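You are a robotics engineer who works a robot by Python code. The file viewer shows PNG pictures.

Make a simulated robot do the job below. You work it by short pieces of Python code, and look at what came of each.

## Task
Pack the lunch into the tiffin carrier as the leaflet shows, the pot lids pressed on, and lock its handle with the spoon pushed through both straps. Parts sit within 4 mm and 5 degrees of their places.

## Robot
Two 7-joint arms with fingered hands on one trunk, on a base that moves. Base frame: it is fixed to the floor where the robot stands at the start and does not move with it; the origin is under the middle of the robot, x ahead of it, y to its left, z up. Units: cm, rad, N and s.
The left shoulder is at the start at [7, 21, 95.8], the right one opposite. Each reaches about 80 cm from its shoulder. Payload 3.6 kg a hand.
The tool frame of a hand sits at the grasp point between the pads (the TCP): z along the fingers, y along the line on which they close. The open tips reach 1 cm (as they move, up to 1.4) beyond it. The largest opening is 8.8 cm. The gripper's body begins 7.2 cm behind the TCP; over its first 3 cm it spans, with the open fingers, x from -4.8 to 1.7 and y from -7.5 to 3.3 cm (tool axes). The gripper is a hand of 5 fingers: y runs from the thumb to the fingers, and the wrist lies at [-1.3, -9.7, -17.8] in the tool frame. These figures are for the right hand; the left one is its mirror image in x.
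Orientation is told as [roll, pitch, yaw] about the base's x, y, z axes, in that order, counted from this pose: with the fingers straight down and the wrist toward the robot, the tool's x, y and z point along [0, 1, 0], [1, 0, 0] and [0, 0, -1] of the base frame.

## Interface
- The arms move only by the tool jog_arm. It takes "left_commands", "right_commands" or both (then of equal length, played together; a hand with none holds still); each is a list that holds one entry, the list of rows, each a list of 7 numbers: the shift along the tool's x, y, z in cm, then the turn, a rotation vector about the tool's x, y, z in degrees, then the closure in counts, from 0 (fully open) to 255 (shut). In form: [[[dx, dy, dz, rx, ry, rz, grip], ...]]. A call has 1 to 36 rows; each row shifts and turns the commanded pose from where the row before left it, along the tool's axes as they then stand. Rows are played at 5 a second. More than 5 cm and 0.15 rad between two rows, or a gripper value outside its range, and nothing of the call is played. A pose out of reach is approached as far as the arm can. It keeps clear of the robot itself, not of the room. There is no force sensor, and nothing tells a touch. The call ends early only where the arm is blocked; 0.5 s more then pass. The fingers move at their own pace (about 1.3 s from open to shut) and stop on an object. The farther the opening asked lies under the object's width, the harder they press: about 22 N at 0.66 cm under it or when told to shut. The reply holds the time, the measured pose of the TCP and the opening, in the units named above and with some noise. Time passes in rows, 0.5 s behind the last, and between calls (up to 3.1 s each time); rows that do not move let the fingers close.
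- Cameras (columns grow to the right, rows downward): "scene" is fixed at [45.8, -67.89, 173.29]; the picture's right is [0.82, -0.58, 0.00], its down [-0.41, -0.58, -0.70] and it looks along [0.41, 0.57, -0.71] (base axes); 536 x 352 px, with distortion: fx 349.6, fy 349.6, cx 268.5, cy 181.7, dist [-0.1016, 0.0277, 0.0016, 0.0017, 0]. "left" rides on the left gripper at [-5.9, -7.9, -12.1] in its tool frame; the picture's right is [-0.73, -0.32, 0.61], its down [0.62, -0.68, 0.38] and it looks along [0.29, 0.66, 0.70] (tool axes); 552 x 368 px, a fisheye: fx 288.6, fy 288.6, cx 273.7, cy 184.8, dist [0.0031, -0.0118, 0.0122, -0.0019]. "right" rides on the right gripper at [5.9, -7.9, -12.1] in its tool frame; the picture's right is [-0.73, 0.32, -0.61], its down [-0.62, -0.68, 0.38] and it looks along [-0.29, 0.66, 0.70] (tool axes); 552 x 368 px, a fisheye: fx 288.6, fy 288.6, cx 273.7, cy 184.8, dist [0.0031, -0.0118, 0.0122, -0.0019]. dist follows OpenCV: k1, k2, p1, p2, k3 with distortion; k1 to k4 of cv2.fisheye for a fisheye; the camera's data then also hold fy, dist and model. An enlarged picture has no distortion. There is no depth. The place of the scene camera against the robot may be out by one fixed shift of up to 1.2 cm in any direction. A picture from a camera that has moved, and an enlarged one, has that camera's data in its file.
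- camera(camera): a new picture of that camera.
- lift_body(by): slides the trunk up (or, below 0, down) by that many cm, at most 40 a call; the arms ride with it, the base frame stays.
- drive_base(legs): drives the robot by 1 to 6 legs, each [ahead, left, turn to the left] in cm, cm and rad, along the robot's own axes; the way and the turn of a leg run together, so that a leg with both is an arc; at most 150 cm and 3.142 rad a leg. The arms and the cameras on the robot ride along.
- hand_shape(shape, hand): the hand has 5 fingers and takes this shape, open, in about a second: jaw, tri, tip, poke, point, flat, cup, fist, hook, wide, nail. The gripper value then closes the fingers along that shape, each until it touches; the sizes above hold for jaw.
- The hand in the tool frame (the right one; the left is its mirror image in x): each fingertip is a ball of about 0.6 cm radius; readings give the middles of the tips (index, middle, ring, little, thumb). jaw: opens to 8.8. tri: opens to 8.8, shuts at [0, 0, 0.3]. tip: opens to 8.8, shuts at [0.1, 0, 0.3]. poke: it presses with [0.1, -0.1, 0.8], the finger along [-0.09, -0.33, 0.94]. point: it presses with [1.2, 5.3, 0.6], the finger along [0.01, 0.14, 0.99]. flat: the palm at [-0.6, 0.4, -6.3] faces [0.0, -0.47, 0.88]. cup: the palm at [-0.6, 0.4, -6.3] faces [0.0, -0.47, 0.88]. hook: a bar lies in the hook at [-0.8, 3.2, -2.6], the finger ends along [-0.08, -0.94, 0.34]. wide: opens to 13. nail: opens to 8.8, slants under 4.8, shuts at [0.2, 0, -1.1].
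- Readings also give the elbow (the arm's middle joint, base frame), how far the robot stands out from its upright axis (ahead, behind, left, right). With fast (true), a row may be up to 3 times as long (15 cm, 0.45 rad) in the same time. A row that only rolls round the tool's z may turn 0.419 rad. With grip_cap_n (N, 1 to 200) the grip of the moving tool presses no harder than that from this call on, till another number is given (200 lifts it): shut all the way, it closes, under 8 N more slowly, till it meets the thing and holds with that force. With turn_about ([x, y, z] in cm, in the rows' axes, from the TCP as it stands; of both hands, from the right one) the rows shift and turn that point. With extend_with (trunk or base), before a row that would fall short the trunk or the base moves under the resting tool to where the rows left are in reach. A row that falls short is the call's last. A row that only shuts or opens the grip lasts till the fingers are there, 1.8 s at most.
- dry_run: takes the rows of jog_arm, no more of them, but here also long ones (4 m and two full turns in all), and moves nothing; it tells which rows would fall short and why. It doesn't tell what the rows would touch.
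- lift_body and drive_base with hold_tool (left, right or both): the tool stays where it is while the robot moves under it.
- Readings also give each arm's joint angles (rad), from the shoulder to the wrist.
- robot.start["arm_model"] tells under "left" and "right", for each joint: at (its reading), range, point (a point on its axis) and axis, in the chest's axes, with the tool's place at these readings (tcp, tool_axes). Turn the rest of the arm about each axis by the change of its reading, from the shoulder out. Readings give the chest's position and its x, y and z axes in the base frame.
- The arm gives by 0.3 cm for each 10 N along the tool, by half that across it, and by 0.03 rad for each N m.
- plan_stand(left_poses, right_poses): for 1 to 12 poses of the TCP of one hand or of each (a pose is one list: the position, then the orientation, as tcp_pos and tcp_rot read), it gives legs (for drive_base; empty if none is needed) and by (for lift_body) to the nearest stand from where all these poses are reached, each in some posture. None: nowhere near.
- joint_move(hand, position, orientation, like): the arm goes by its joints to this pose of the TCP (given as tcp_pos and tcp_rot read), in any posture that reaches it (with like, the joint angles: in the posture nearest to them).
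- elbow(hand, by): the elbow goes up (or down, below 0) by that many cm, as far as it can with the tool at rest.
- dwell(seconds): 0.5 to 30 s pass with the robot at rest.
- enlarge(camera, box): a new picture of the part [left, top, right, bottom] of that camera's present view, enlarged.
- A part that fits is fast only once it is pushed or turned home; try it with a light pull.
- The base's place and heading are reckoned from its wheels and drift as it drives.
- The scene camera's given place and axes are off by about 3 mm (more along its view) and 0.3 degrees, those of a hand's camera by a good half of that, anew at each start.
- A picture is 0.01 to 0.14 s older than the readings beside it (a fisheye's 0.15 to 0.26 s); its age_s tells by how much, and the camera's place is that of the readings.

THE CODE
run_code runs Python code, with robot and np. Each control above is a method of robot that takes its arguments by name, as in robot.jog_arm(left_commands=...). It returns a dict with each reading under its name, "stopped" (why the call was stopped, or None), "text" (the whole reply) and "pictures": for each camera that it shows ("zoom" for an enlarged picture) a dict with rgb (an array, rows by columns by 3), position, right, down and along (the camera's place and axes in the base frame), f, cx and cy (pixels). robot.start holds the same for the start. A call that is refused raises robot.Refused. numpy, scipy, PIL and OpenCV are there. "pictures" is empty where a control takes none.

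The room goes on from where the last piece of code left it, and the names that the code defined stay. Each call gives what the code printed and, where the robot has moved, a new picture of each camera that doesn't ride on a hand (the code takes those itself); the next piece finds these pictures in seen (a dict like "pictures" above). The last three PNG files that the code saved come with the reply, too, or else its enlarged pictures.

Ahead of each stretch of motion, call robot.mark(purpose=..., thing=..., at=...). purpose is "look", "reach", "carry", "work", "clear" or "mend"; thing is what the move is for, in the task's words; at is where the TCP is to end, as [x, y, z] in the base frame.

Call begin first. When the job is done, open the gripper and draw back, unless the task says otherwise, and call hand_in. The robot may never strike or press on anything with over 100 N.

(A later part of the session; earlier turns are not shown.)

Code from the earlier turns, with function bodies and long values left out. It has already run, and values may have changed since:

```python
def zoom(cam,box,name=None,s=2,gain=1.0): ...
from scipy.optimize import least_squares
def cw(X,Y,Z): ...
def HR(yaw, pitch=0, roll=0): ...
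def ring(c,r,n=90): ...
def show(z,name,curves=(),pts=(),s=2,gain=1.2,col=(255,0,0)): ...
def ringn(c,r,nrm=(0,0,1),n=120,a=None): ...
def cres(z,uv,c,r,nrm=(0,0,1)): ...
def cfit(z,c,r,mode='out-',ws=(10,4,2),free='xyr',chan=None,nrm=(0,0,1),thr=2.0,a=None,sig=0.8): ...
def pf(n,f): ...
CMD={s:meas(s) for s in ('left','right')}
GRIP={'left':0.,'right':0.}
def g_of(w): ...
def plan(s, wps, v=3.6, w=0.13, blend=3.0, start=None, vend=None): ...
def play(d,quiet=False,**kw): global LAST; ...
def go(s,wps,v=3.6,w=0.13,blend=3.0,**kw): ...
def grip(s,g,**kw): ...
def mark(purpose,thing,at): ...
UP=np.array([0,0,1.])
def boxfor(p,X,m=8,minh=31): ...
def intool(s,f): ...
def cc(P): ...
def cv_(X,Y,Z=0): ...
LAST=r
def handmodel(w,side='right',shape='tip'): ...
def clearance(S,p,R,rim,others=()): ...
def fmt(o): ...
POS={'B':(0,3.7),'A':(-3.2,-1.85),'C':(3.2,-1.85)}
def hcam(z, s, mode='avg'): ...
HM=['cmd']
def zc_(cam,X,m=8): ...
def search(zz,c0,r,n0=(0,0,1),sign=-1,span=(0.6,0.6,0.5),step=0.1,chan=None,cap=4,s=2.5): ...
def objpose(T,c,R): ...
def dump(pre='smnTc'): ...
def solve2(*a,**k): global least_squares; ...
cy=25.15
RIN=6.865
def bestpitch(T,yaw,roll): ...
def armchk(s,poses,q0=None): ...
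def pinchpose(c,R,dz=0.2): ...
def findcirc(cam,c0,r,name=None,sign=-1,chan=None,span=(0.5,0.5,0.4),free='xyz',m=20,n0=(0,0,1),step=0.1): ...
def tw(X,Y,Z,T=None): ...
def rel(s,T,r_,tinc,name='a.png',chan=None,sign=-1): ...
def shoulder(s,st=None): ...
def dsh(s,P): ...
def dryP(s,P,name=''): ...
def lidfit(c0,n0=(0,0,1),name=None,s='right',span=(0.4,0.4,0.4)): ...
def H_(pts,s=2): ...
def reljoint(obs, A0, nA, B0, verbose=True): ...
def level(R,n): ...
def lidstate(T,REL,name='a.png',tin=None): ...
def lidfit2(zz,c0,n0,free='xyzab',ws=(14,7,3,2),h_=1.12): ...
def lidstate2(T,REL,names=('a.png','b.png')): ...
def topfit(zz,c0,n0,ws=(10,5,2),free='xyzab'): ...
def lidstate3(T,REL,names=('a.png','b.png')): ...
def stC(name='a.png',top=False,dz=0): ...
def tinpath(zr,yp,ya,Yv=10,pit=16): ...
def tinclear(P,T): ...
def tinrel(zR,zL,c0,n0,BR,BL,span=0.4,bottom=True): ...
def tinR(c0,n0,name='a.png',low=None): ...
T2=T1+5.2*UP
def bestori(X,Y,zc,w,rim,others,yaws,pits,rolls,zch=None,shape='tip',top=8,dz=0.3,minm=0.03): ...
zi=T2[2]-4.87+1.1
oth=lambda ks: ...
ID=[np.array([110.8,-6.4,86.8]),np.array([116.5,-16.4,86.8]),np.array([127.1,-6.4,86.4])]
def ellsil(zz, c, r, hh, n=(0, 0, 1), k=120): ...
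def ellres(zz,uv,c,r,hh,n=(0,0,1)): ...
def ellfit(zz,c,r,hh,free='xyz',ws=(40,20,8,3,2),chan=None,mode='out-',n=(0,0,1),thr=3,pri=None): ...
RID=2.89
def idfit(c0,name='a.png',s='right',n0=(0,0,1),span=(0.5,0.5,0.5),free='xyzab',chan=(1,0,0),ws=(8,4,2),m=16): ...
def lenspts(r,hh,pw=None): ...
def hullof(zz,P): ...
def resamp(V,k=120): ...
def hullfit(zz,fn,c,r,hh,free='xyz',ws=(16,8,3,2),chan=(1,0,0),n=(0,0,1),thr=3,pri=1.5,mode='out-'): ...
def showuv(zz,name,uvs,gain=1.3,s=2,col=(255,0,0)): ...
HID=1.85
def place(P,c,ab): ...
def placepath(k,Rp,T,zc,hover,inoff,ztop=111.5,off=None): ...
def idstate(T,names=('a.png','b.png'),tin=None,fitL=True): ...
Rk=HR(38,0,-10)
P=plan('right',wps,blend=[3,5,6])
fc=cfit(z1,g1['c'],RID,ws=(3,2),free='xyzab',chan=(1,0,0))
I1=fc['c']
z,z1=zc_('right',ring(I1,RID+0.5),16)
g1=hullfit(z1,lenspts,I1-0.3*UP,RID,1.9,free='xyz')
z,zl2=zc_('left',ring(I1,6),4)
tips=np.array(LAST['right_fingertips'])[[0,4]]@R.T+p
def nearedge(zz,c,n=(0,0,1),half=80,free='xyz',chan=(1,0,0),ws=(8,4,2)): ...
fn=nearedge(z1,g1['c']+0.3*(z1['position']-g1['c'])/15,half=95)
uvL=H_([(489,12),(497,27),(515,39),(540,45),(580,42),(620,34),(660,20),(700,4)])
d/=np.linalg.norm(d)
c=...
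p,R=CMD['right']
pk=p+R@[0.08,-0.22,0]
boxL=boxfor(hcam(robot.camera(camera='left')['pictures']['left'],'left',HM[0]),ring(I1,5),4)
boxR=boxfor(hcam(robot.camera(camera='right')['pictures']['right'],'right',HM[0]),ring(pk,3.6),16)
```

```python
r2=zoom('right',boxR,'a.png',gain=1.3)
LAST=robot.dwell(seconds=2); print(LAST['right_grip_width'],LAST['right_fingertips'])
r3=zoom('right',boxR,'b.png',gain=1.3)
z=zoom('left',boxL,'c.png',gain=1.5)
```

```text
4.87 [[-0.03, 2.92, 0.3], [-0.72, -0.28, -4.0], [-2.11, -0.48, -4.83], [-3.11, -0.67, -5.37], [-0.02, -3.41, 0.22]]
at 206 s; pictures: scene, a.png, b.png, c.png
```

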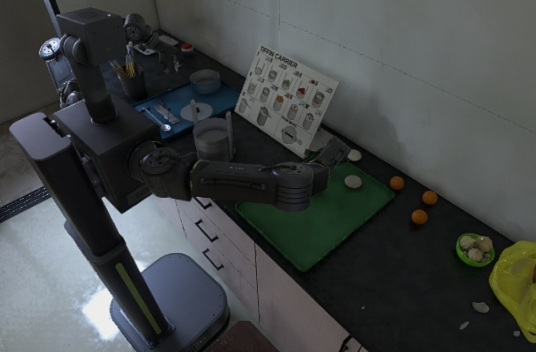

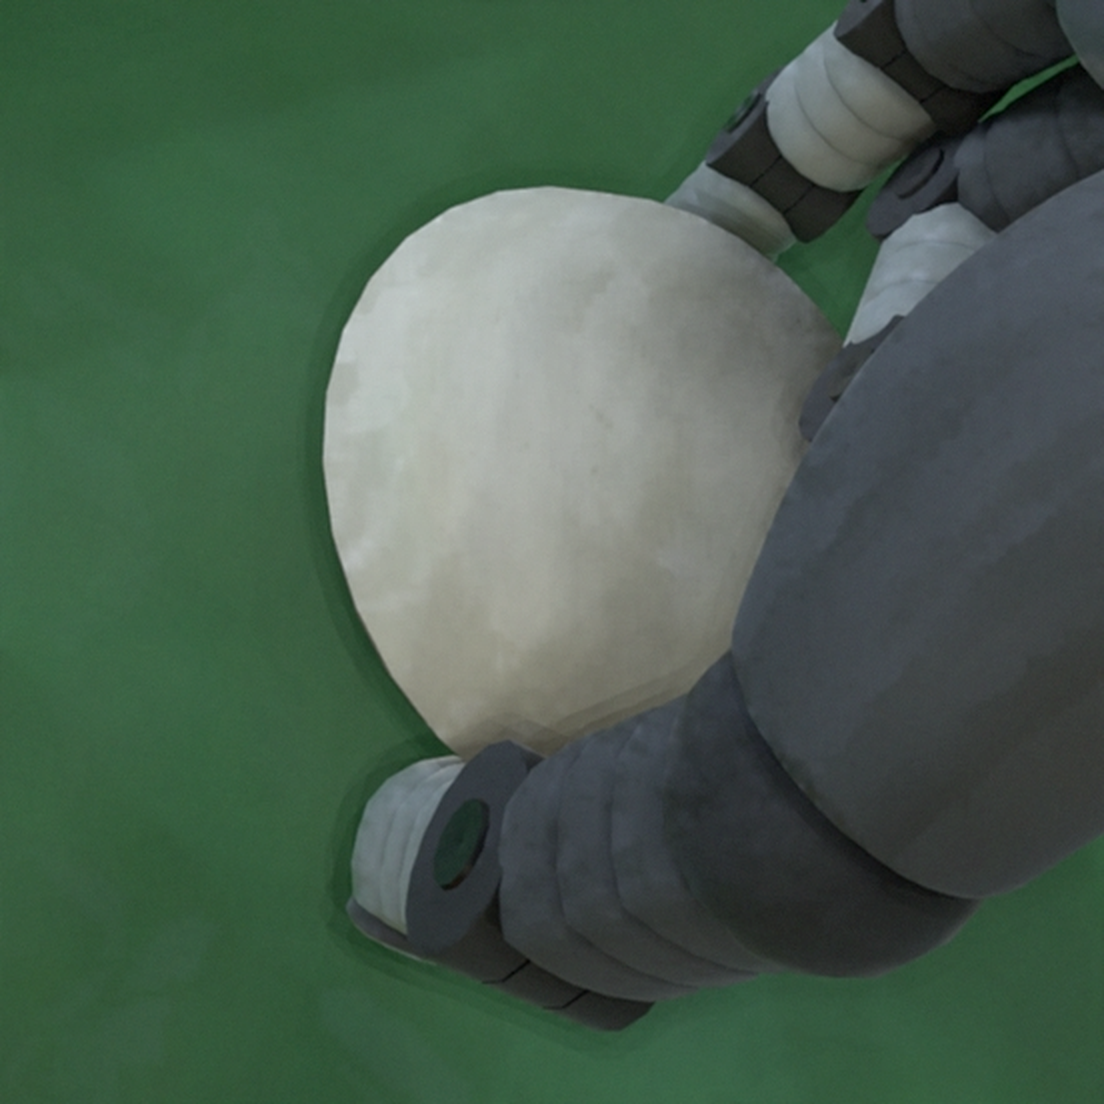

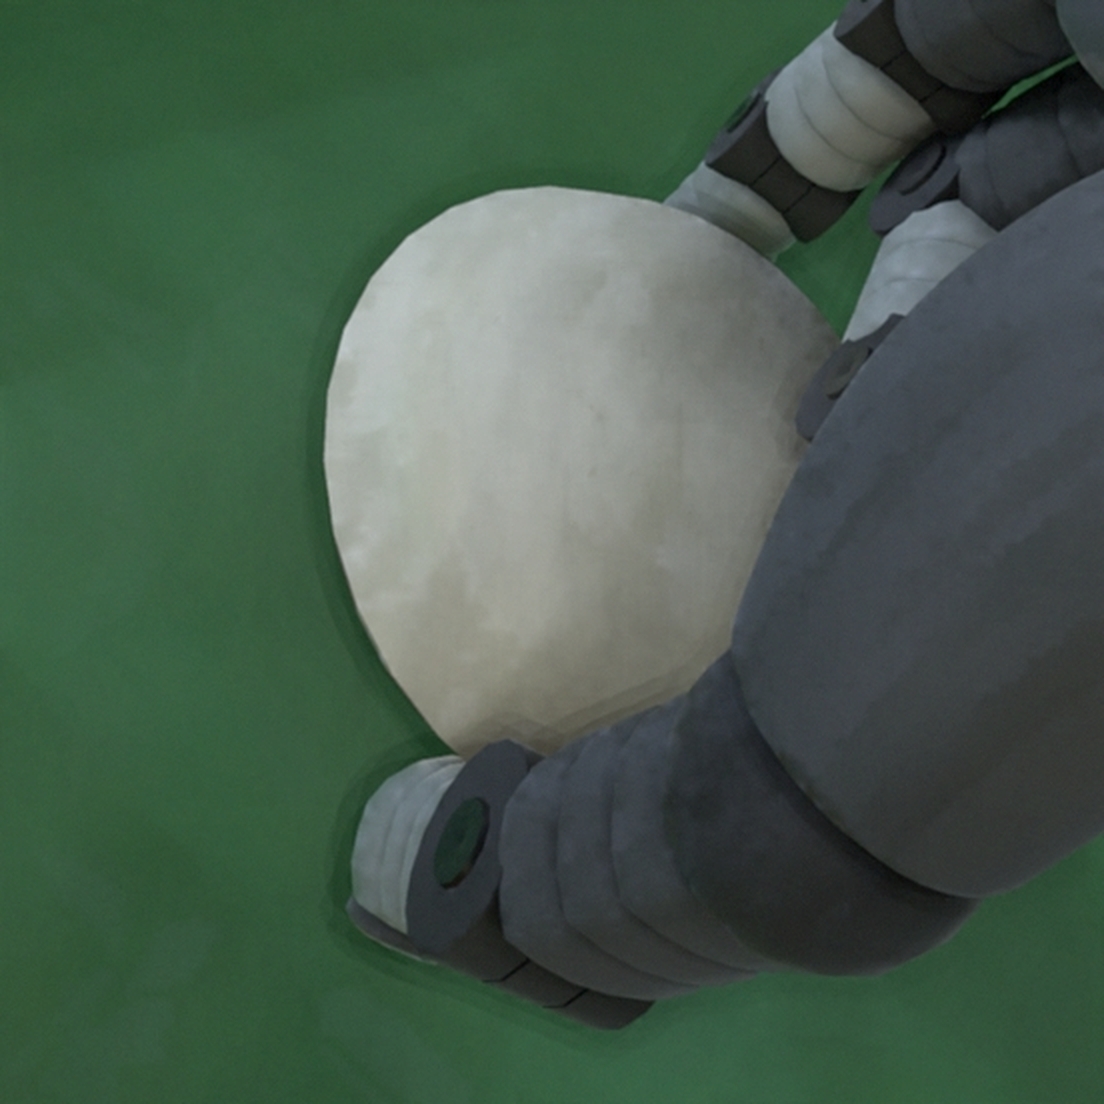

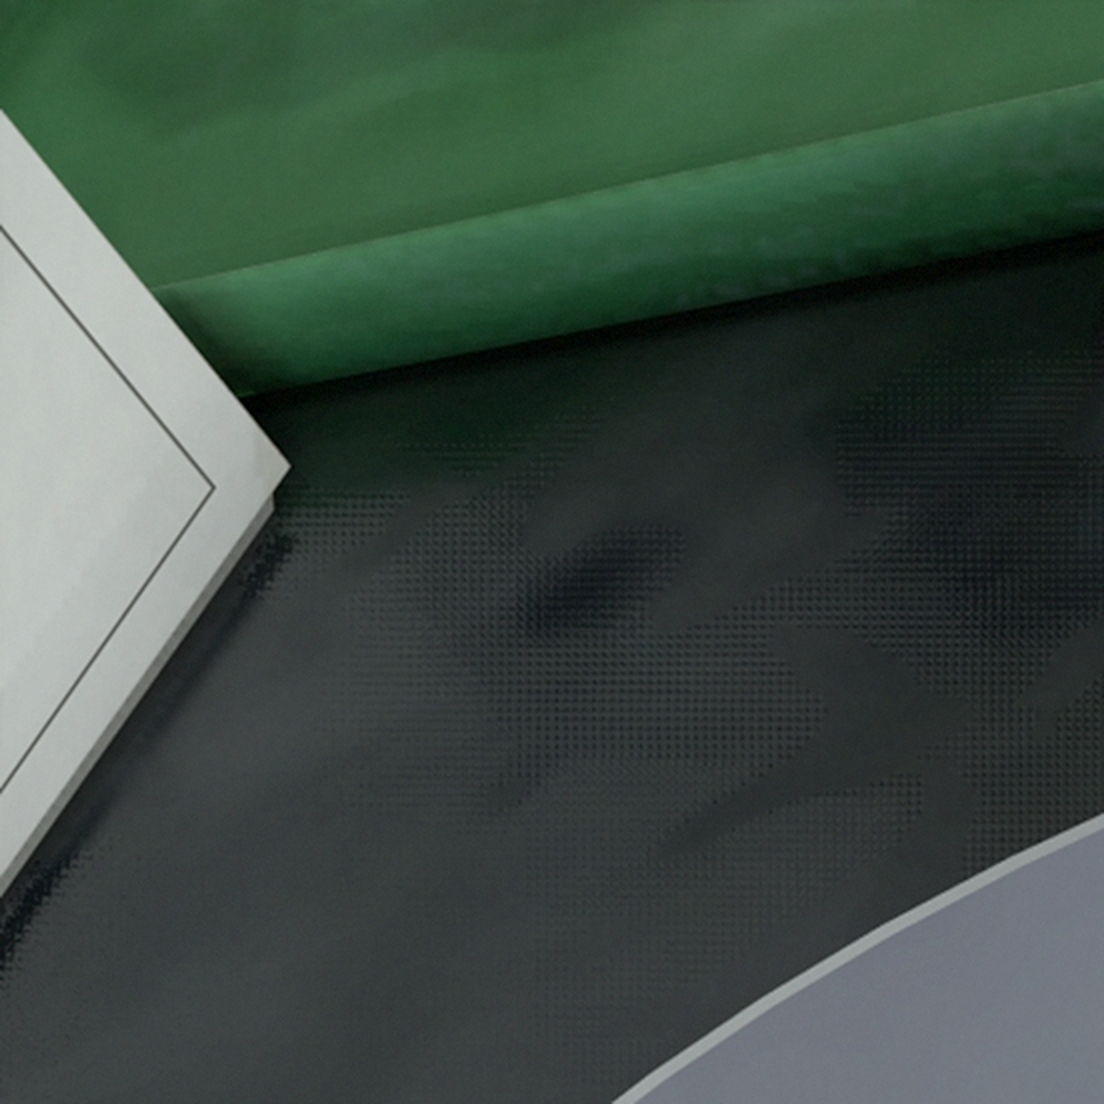

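```python
def heldid(name='a.png',T=None):
    p,R=CMD['right']; c0=p+R@[0,0,-0.2] if T is None else p+R@T[0]; n0=UP if T is None else R@T[1]
    z,z1=zc_('right',ring(p,RID+0.6),16); g=hullfit(z1,lenspts,c0,RID,1.9,free='xyzab',ws=(30,16,8,3,2),n=n0,pri=0.25); pf('held',g); print(intool('right',g),'tilt %.1f'%np.degrees(np.arccos(g['n'][2])),LAST['right_grip_width'],LAST['right_fingertips'][0],LAST['right_fingertips'][4]); showuv(z1,name,[g['V']]); return g
g=heldid()
p,R=CMD['right']
mark('carry','first idli',tw(*POS['A'],zi))
go('right',[(p+2*UP+[-0.5,0.5,0],R)],v=1.5)
g=heldid('b.png',intool('right',g))
```

```text
held c [112.031, -5.907, 87.195] r 2.890 n [0.123, -0.057] 63 0.45
(array([-0.28,  0.19,  0.09]), array([ 0.05,  0.06, -1.  ])) tilt 7.8 4.87 [-0.03, 2.92, 0.3] [-0.02, -3.41, 0.22]
t 207.4 stopped None chest [48.41, 15.81, 113.66]
  right [111.12, -5.22, 89.19] [10.0, -0.1, 38.0] w 4.87 q [1.73, 1.11, -2.02, 1.46, 2.05, -0.67, -0.31] elb [80.26, -25.78, 115.15]
  lag [-0.1   0.1  -0.14] [ 0.05 -0.11  0.04]
held c [111.701, -4.668, 88.162] r 2.890 n [0.492, -0.425] 32 0.52
(array([0.01, 0.78, 1.19]), array([-0.5 ,  0.13, -0.86])) tilt 40.6 4.87 [-0.03, 2.92, 0.3] [-0.02, -3.41, 0.22]
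at 207 s; pictures: scene, a.png, b.png
```

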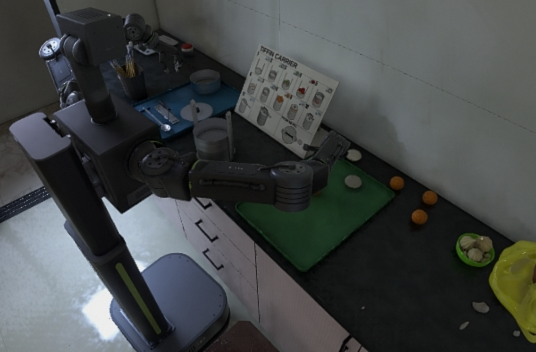

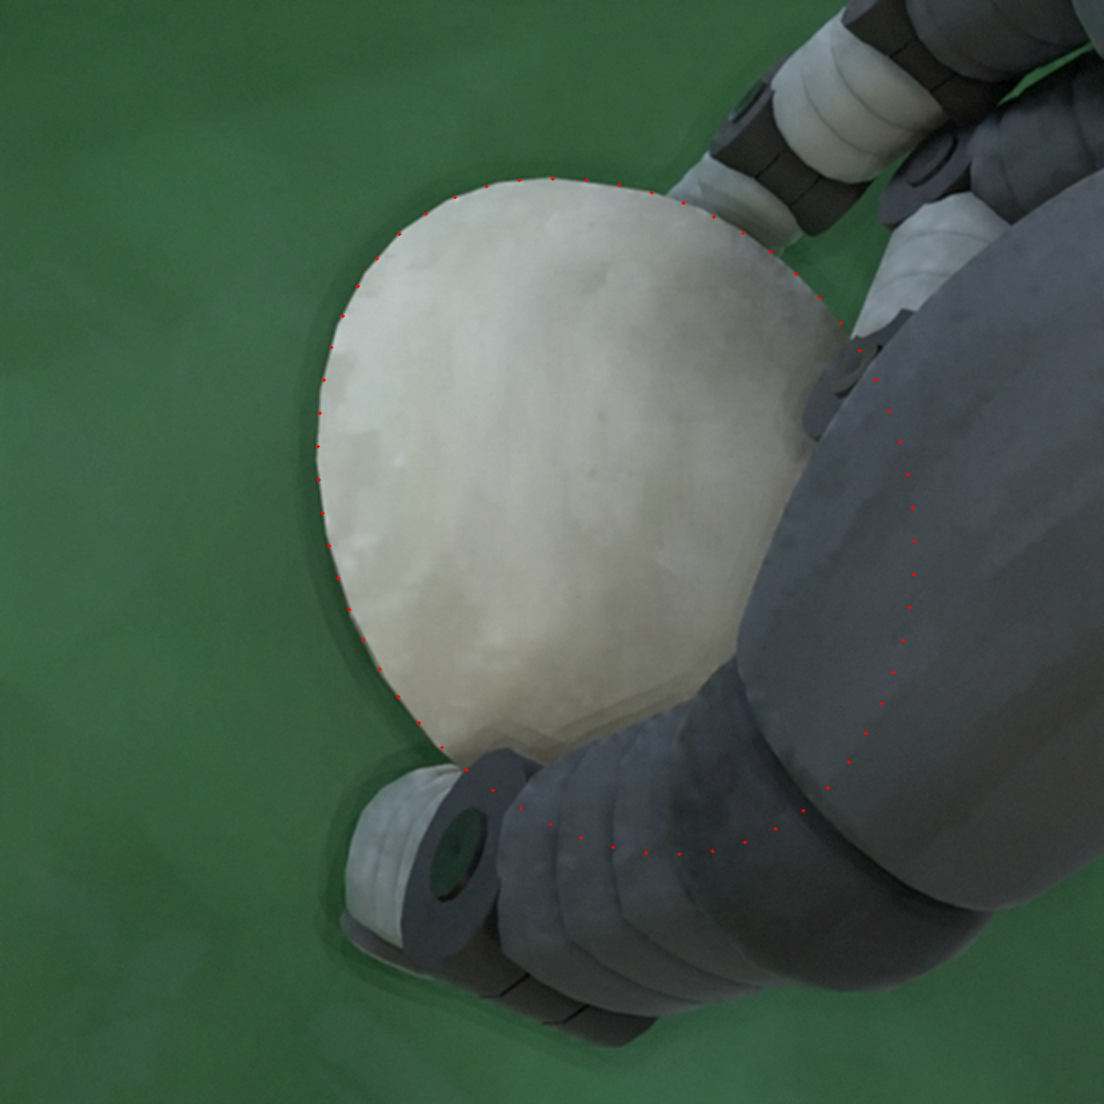

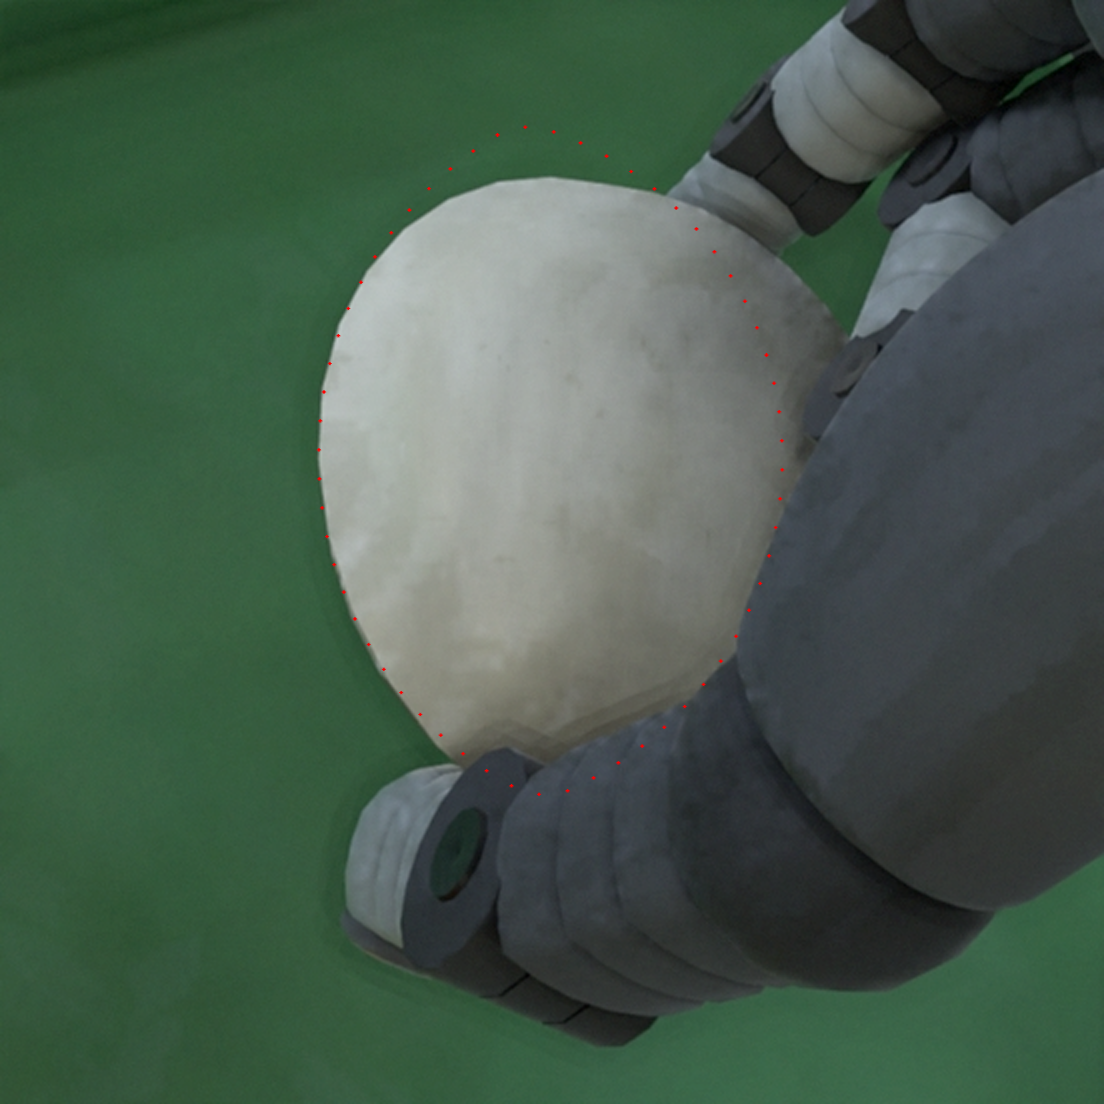

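```python
IDL=(np.array([-0.15,-0.1,-0.25]),np.array([0.05,0.06,-1.])/np.linalg.norm([0.05,0.06,1]))
Rp=HR(cy+30,0,-8)
tgt,inw,hov,W=placepath('A',Rp,IDL,zi+0.1,2.2,0.9,ztop=111)
wps=[(np.array([105,1,103.]),HR(40,0,-10)),(cw(12,0,111),HR(cy+20,0,-9))]+W
P=plan('right',wps,v=3.0,blend=[8,5,4,2]); print(len(P))
if dryP('right',P):
    mark('carry','first idli',objpose(IDL,tgt,Rp))
    play({'right':P})
    c0,n0,c1,ft,ftL,zR,zL=idstate(IDL)
```

```text
24
dry  every row is in reach
t 212.7 stopped None chest [48.48, 15.95, 113.64]
  right [84.91, 28.27, 94.36] [8.0, -0.1, 55.1] w 4.87 q [2.0, 0.41, -2.05, 2.23, 1.03, -0.71, 1.42] elb [87.47, -7.59, 124.4]
  lag [-0.03  0.16 -0.12] [ 0.06 -0.02 -0.03]
right c [87.523, 26.164, 96.091] r 6.865 n [0.0, 0.0] 49 0.20
left c [87.339, 26.037, 96.082] r 6.865 n [0.0, 0.0] 60 0.17
by pose [-2.65 -1.5  -1.38]
at 213 s; pictures: scene, a.png, b.png
```

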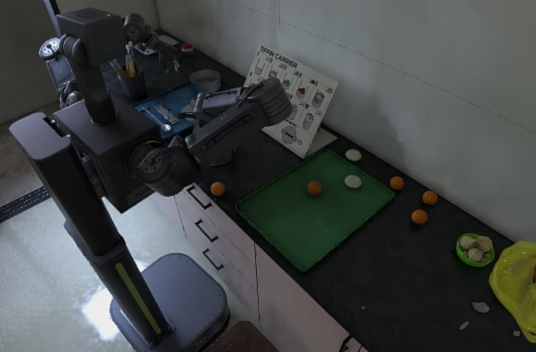

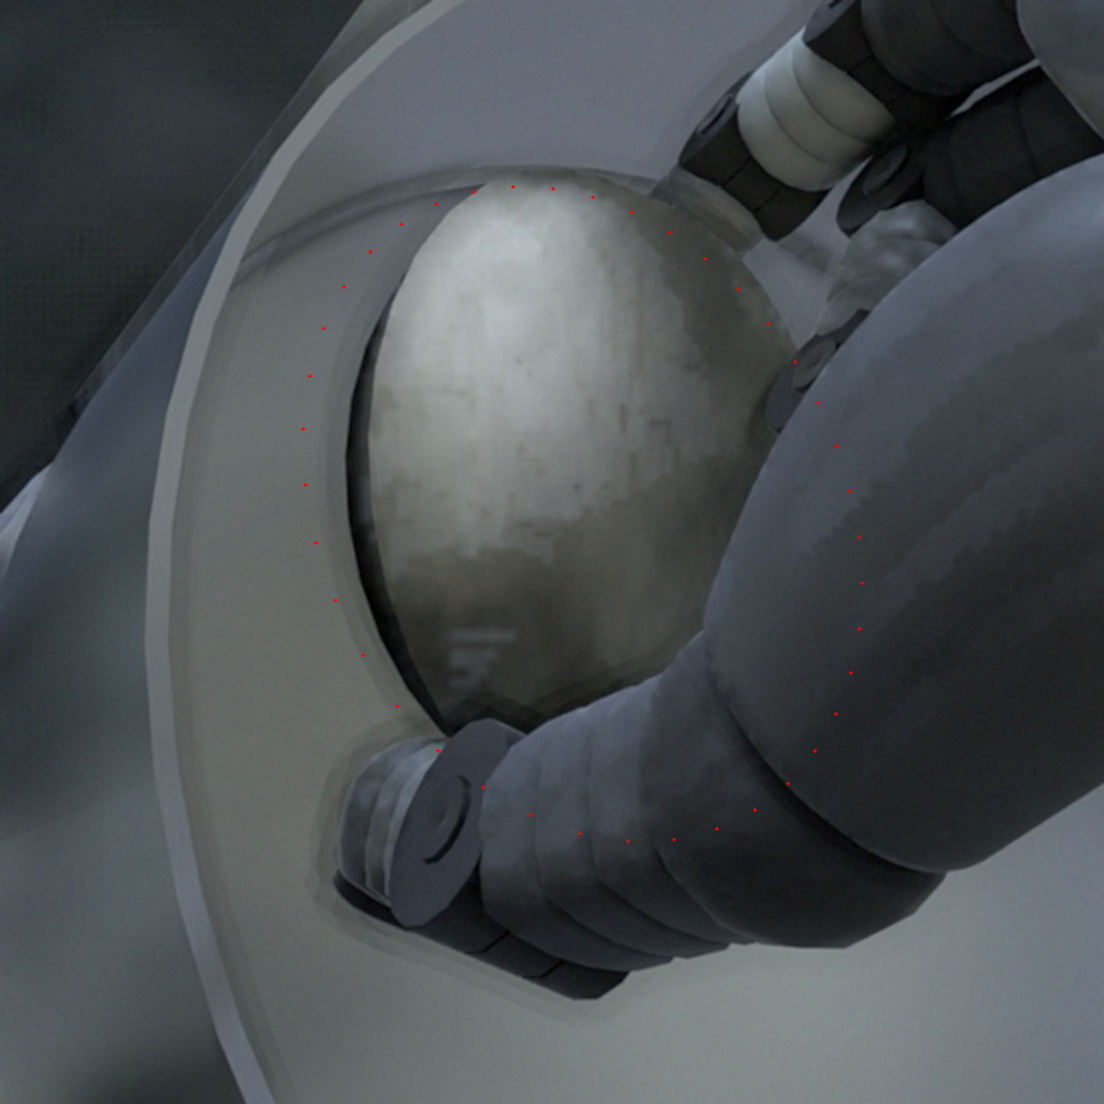

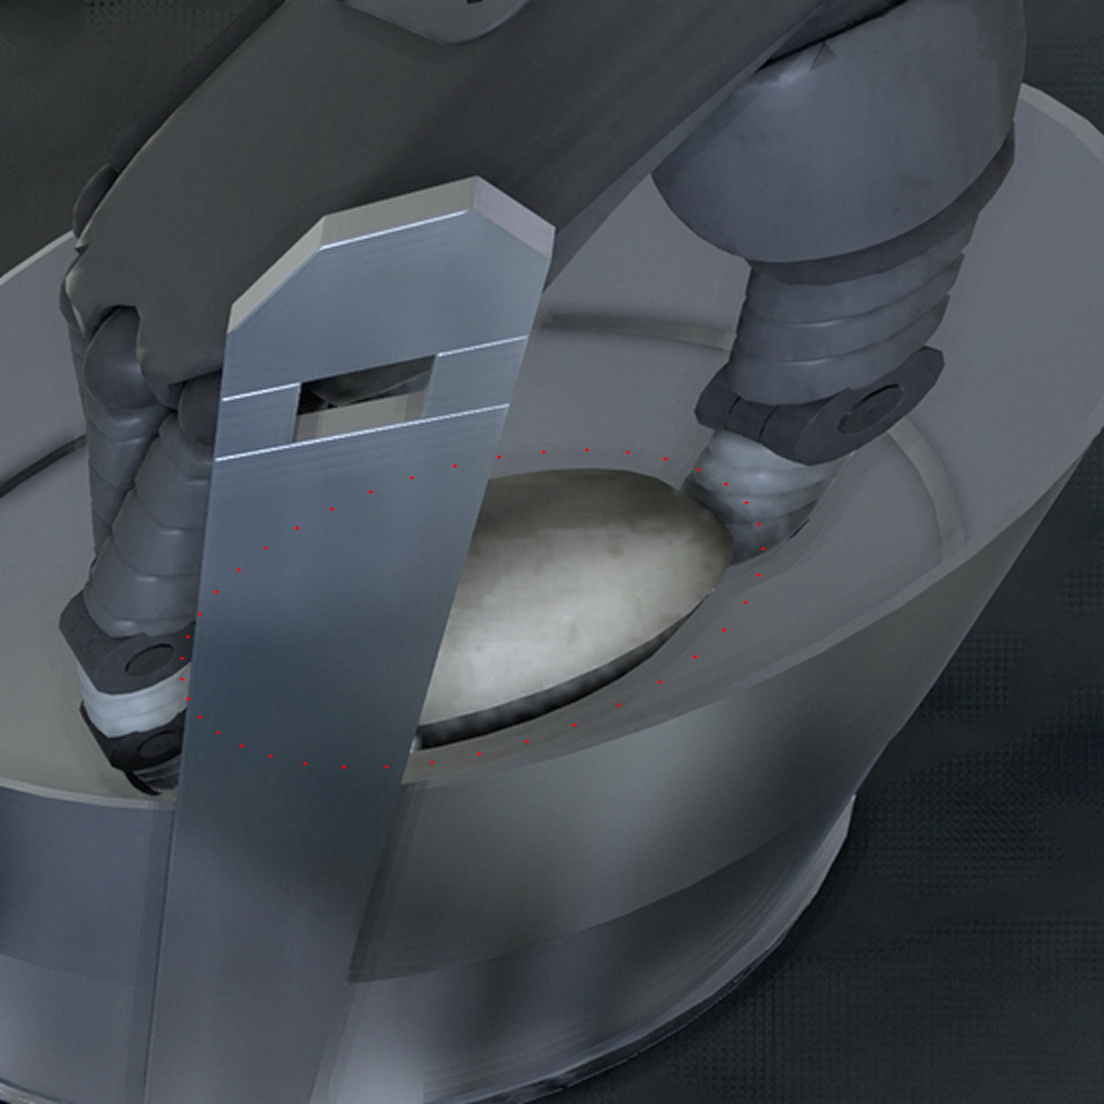

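```python
def fit2(picks,c0,n0,offs,r=None):
    r=RID if r is None else r
    def F(x):
        return np.concatenate([cres(z,uv,x[:3]+o,r,[x[3],x[4],1]) for (z,uv),o in zip(picks,offs)]+[(x[:3]-c0)/0.5])
    o=least_squares(F,np.r_[c0,n0[:2]/n0[2]],loss='soft_l1'); n=np.r_[o.x[3:],1]; return dict(c=o.x[:3],n=n/np.linalg.norm(n),r=r,k=len(o.fun),e=o.fun.std())
uR=H_([(470,195),(440,222),(415,255),(395,295),(380,340),(371,395),(369,450),(372,515),(382,585),(405,650),(440,715)])
uL=H_([(423,722),(470,712),(520,697),(570,678),(620,655),(665,630),(700,603),(722,575),(731,548)])
offL=ftL['c']-ft['c']
g=fit2([(zR,uR),(zL,uL)],c0,n0,[0,offL]); pf('idli',g); print(intool('right',g),'tilt',np.degrees(np.arccos(g['n'][2])),'rel',cc(g['c'])-cc(ft['c']))
show(zR,'a.png',[ringn(g['c'],RID,g['n'])[::2],ring(ft['c']-4.87*UP,RIN)],gain=1.3); show(zL,'b.png',[ringn(g['c']+offL,RID,g['n'])[::2],ring(ftL['c']-4.87*UP,RIN)],gain=1.3)
```

```text
idli c [85.261, 28.022, 94.657] r 2.890 n [0.278, -0.207] 23 0.50
(array([-0.29,  0.11, -0.22]), array([-0.21, -0.01, -0.98])) tilt 20.274575220299432 rel [-2.64 -1.26 -1.43]
at 213 s; pictures: a.png, b.png
```

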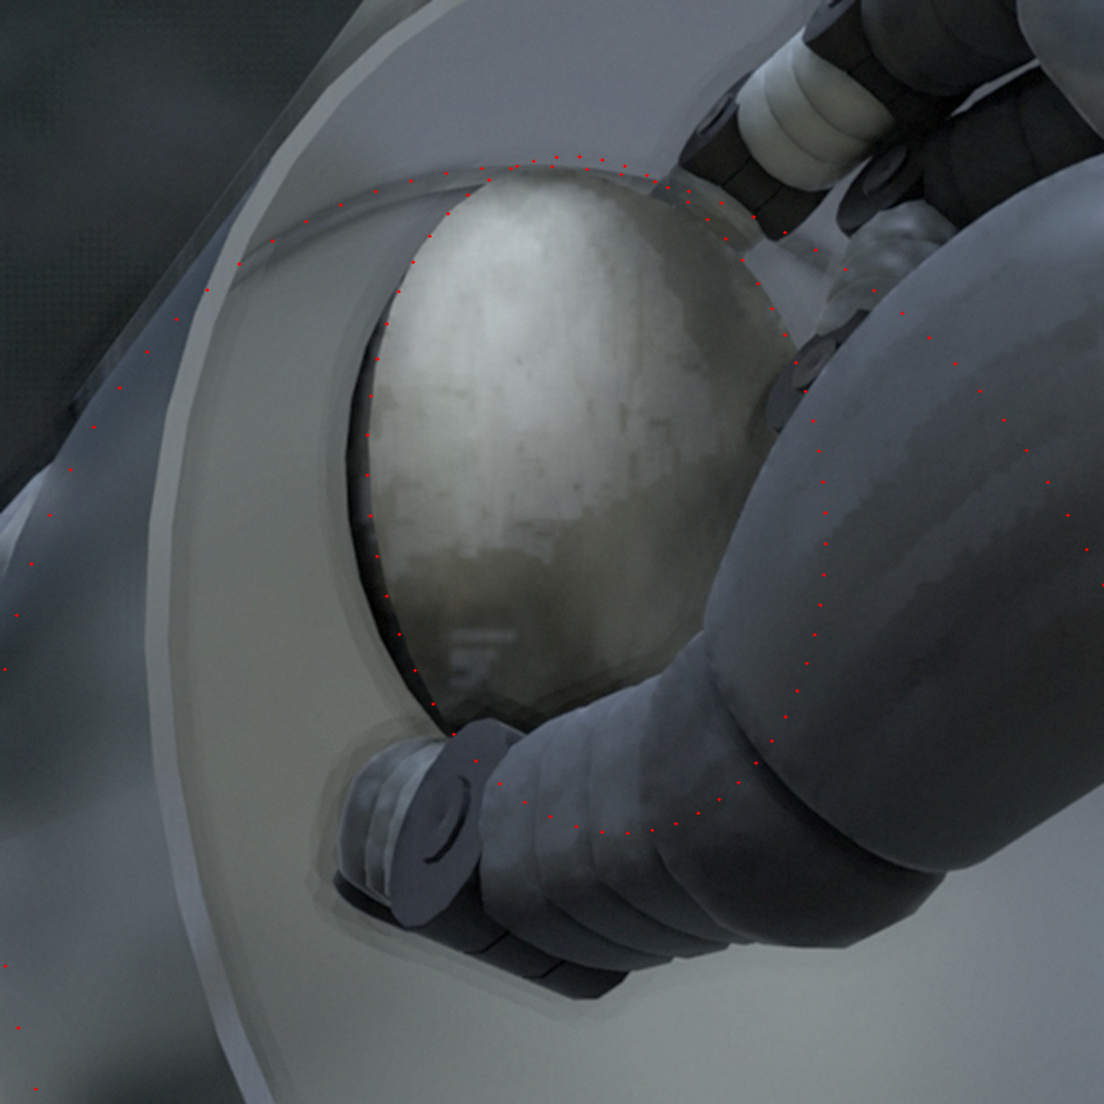

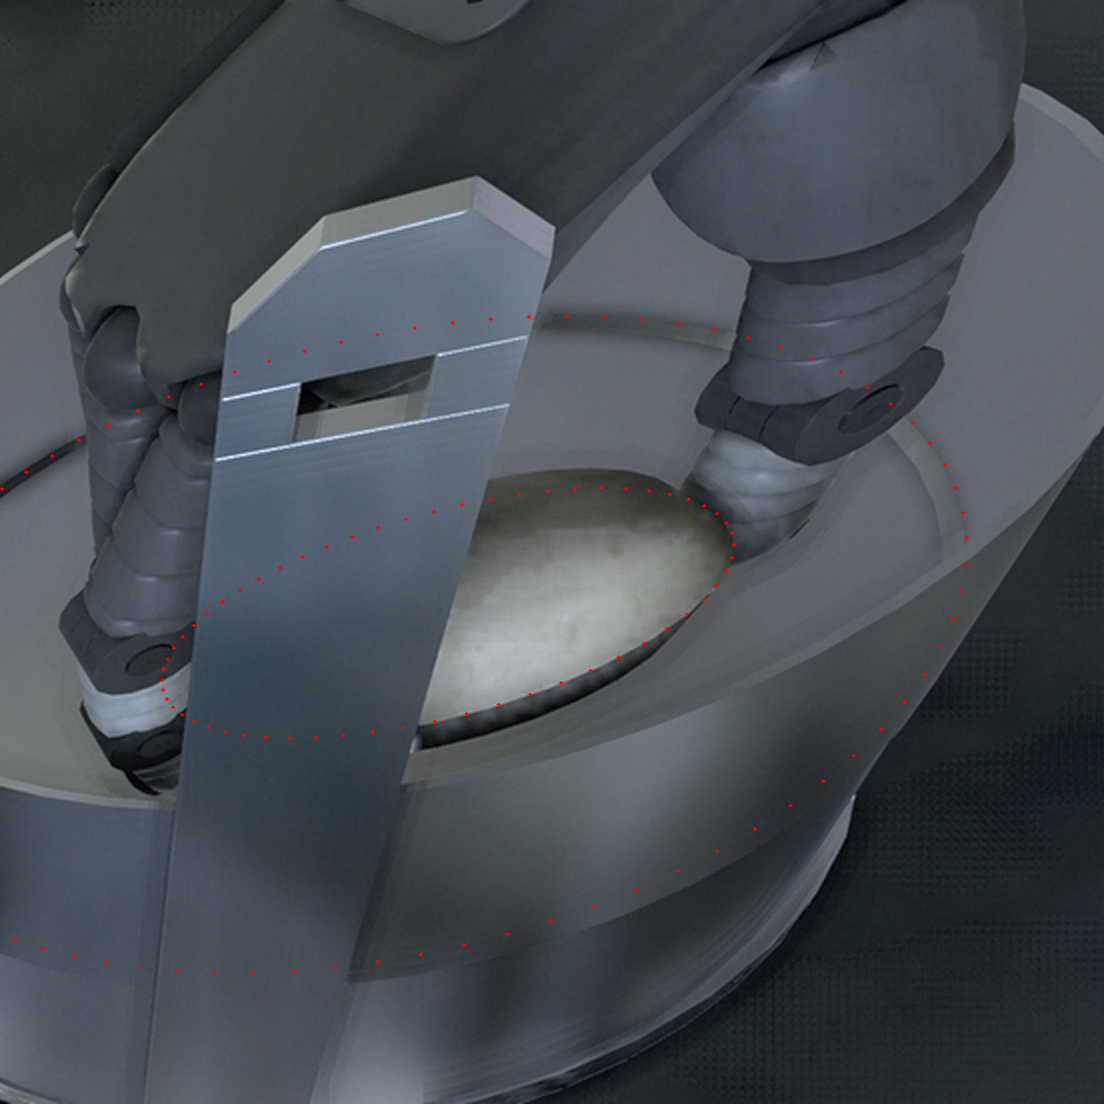

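```python
p,R=CMD['right']; d=cv_(-2.98+2.64,-1.72+1.26,-2.25)
print(fmt(clearance(handmodel(6.4),p+d+(T2-ft['c']),R,T2[2])))
mark('carry','first idli',p+d)
go('right',[(p+d*[0.9,0.9,0.4],R),(p+d,R)],v=0.8,blend=0.3)
IDL=intool('right',g)
c0,n0,c1,ft,ftL,zR,zL=idstate(IDL)
```

```text
strap 1.28(0) wall 0.50(2)
t 214.7 stopped None chest [48.46, 15.96, 113.65]
  right [84.45, 28.41, 92.13] [8.0, -0.1, 55.1] w 4.88 q [1.93, 0.4, -2.06, 2.24, 0.92, -0.74, 1.47] elb [88.37, -7.36, 122.64]
  lag [ 0.07  0.18 -0.1 ] [ 0.11 -0.05 -0.03]
right c [87.492, 26.168, 96.113] r 6.865 n [0.0, 0.0] 40 0.21
left c [87.33, 26.065, 96.11] r 6.865 n [0.0, 0.0] 73 0.17
by pose [-2.63 -1.23 -1.46]
at 215 s; pictures: scene, a.png, b.png
```

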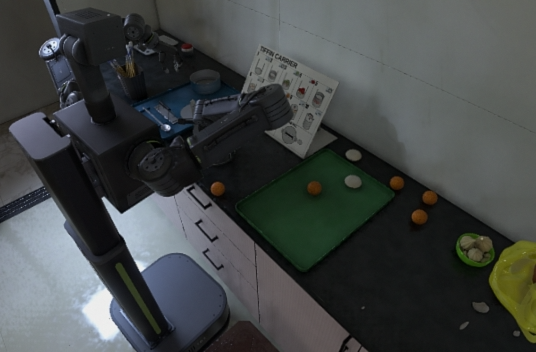

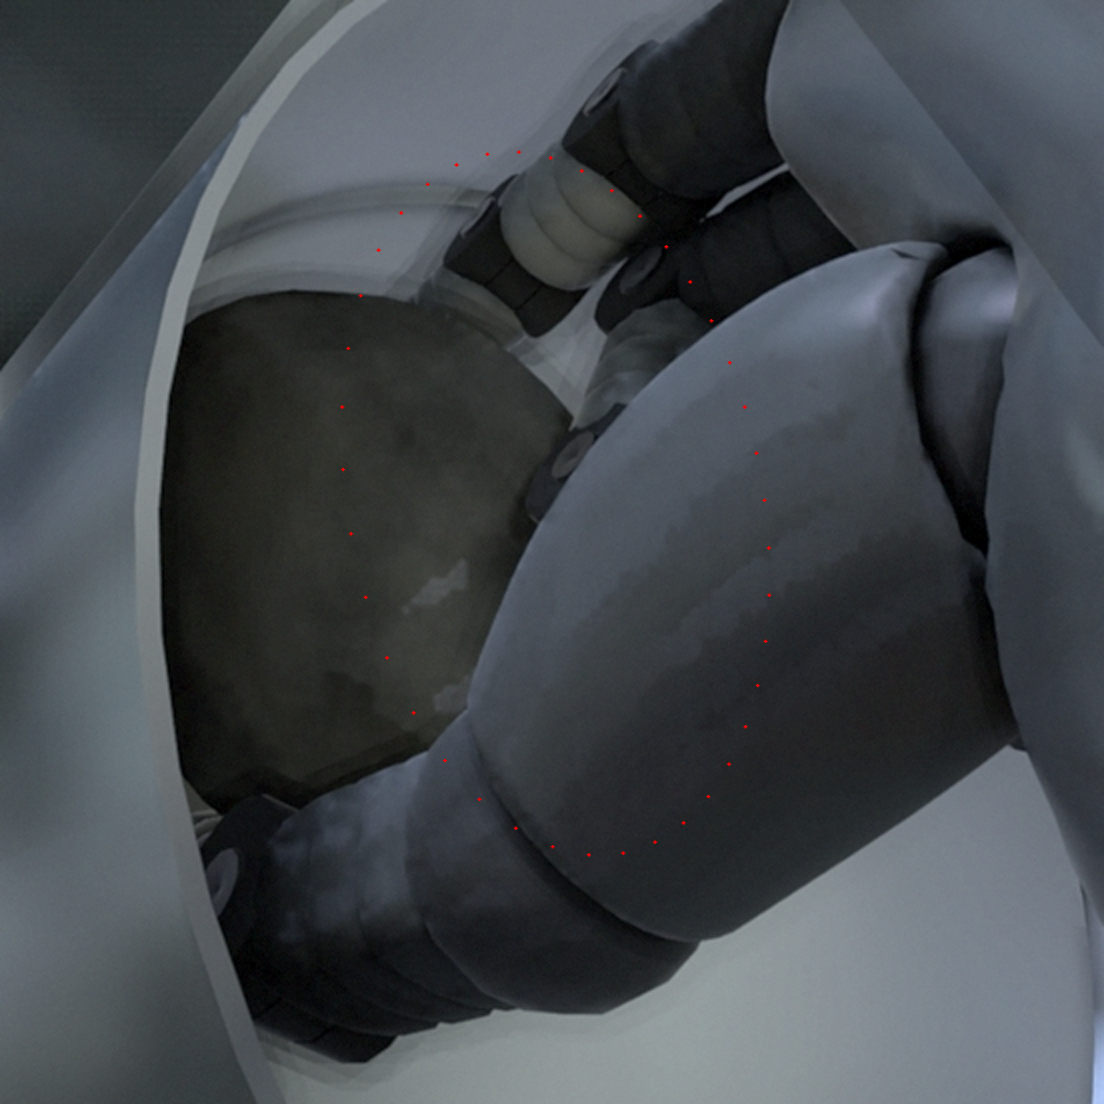

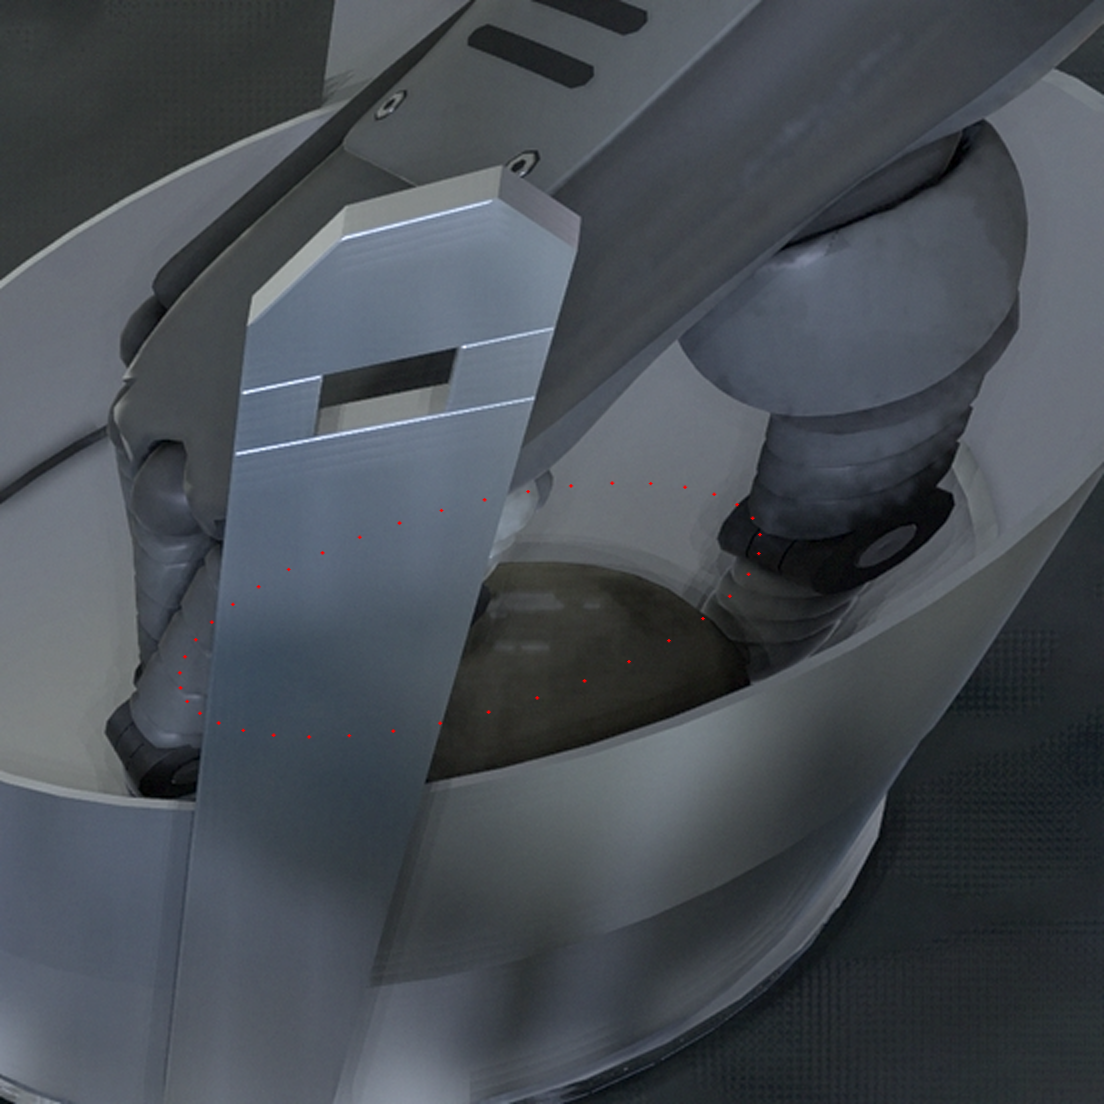

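```python
def domefit(picks,c0,offs,free='xy',hh=1.85):
    LP=lenspts(RID,hh); idx=['xyz'.index(k) for k in free]
    def F(v):
        c=np.array(c0,float); c[idx]=v; out=[]
        for (z,uv),o in zip(picks,offs):
            _,E=hullof(z,LP+c+o); out.append((uv@E[:,:2].T+E[:,2]).max(1))
        return np.concatenate(out)
    o=least_squares(F,np.array(c0,float)[idx],loss='soft_l1'); c=np.array(c0,float); c[idx]=o.x; return c,o.fun
uR=H_([(190,320),(230,300),(290,290),(350,294),(410,303),(530,370),(570,415),(185,778),(215,810)])
uL=H_([(500,562),(560,562),(620,569),(670,590),(710,620),(748,665)])
offL=ftL['c']-ft['c']; cp=ft['c']+cv_(-3.1,-1.8,-3.72)
for fr_ in ('xy','xyz'):
    c,e=domefit([(zR,uR),(zL,uL)],cp,[0,offL],fr_); print(cc(c)-cc(ft['c']),e.round(1),intool('right',dict(c=c,n=UP))[0])
```

```text
[-2.96 -1.68 -3.72] [ 1.4  0.4 -2.6 -5.3 -4.5 -5.9 -7.4 -0.5 -0.2 -0.1 -0.8  0.  -1.6 -3.3 -0.5] [-0.3   0.11 -0.2 ]
[-2.95 -1.7  -3.81] [ 2.8  2.4 -0.1 -2.2 -1.1 -2.1 -3.6 -4.  -3.8  1.5  0.8  1.7 -0.1 -1.9  0.3] [-0.32  0.09 -0.11]
at 215 s; pictures: none, as the robot has not moved
```

```python
p,R=CMD['right']; p=p+cv_(-0.2,-0.12)
play({'right':[(p,R,GRIP['right']),(p,R,GRIP['right'])]},quiet=True)
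mark('clear','first idli',np.r_[p[:2],111])
grip('right',g_of(6.5))
pA=p.copy()
Rk=HR(5,0,30); pk=pinchpose(ID[1]+[0.3,0.2,-0.2],Rk,0.28)
wps=[(p+3.5*UP+0.1*inw,R,None,1.8),(np.r_[p[:2],110.5]+0.8*inw,R),(cw(12,0,111.5),HR(cy+10,0,0),g_of(7.2)),(np.array([110,-6,103.]),HR(15,0,20)),(pk+5*UP,Rk)]
P=plan('right',wps,blend=[2,4,6,6]); print(len(P))
for q in P[:9]: print(cc(q[0]), fmt(clearance(handmodel(6.5),q[0],q[1],T2[2])))
if dryP('right',P):
    mark('reach','second idli',pk)
    play({'right':P})
    z,z1=zc_('right',ring(ID[1],RID+0.8),14); c=search(z1,ID[1]+[0.3,0.2,-0.2],RID,UP,-1,(0.5,0.5,0.4),0.1,(1,0,0)); g1=hullfit(z1,lenspts,c,RID,HID,free='xyz',ws=(8,3,2)); pf('hover',g1); showuv(z1,'a.png',[g1['V']])
    ftL=findcirc('left',T2,RIN,sign=1,span=(0.5,0.5,0.4),m=5); show(ftL['z'],'b.png',[ring(ftL['c']+cv_(*POS['A'],-3.75),RID)[::2]],gain=1.5)
```

```text
t 216.6 stopped None chest [48.48, 15.96, 113.65]
  right [84.21, 28.58, 92.28] [8.0, -0.1, 55.1] w 6.4 q [1.93, 0.39, -2.05, 2.24, 0.93, -0.75, 1.48] elb [88.56, -7.03, 122.7]
  lag [0.02 0.22 0.05] [ 0.06 -0.02 -0.03]
24
[-3.24 -1.79 93.37] strap 1.33(0) wall 0.65(2)
[-3.19 -1.76 95.34] strap 1.39(0) wall 0.79(0)
[-3.07 -1.69 98.43] strap 1.52(0) wall 1.97(0)
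[ -2.92  -1.6  101.99] strap 1.68(0) wall 5.21(0)
[ -2.78  -1.52 105.55] strap 1.96(0) wall 8.69(0)
[ -2.07  -1.38 108.99] strap 3.86(0) wall 12.13(2)
[  0.9   -1.07 110.72] strap 6.86(1) wall 13.78(2)
[  4.43  -0.73 110.98] strap 5.47(2) wall 13.95(2)
[  7.97  -0.36 111.17] strap 4.93(0) wall 14.10(0)
dry  every row is in reach
t 222.4 stopped None chest [48.45, 15.8, 114.13]
  right [117.0, -16.16, 91.77] [-30.1, 0.0, 4.9] w 6.98 q [1.81, 0.98, -2.12, 1.48, 0.87, -1.03, 0.77] elb [82.61, -23.27, 117.27]
  lag [-0.1  -0.12 -0.07] [-0.08 -0.01 -0.13]
hover c [117.044, -16.231, 86.719] r 2.890 n [0.0, 0.0] 59 0.38
left c [87.323, 26.154, 96.096] r 6.865 n [0.0, 0.0] 92 0.13
at 222 s; pictures: scene, a.png, b.png
```

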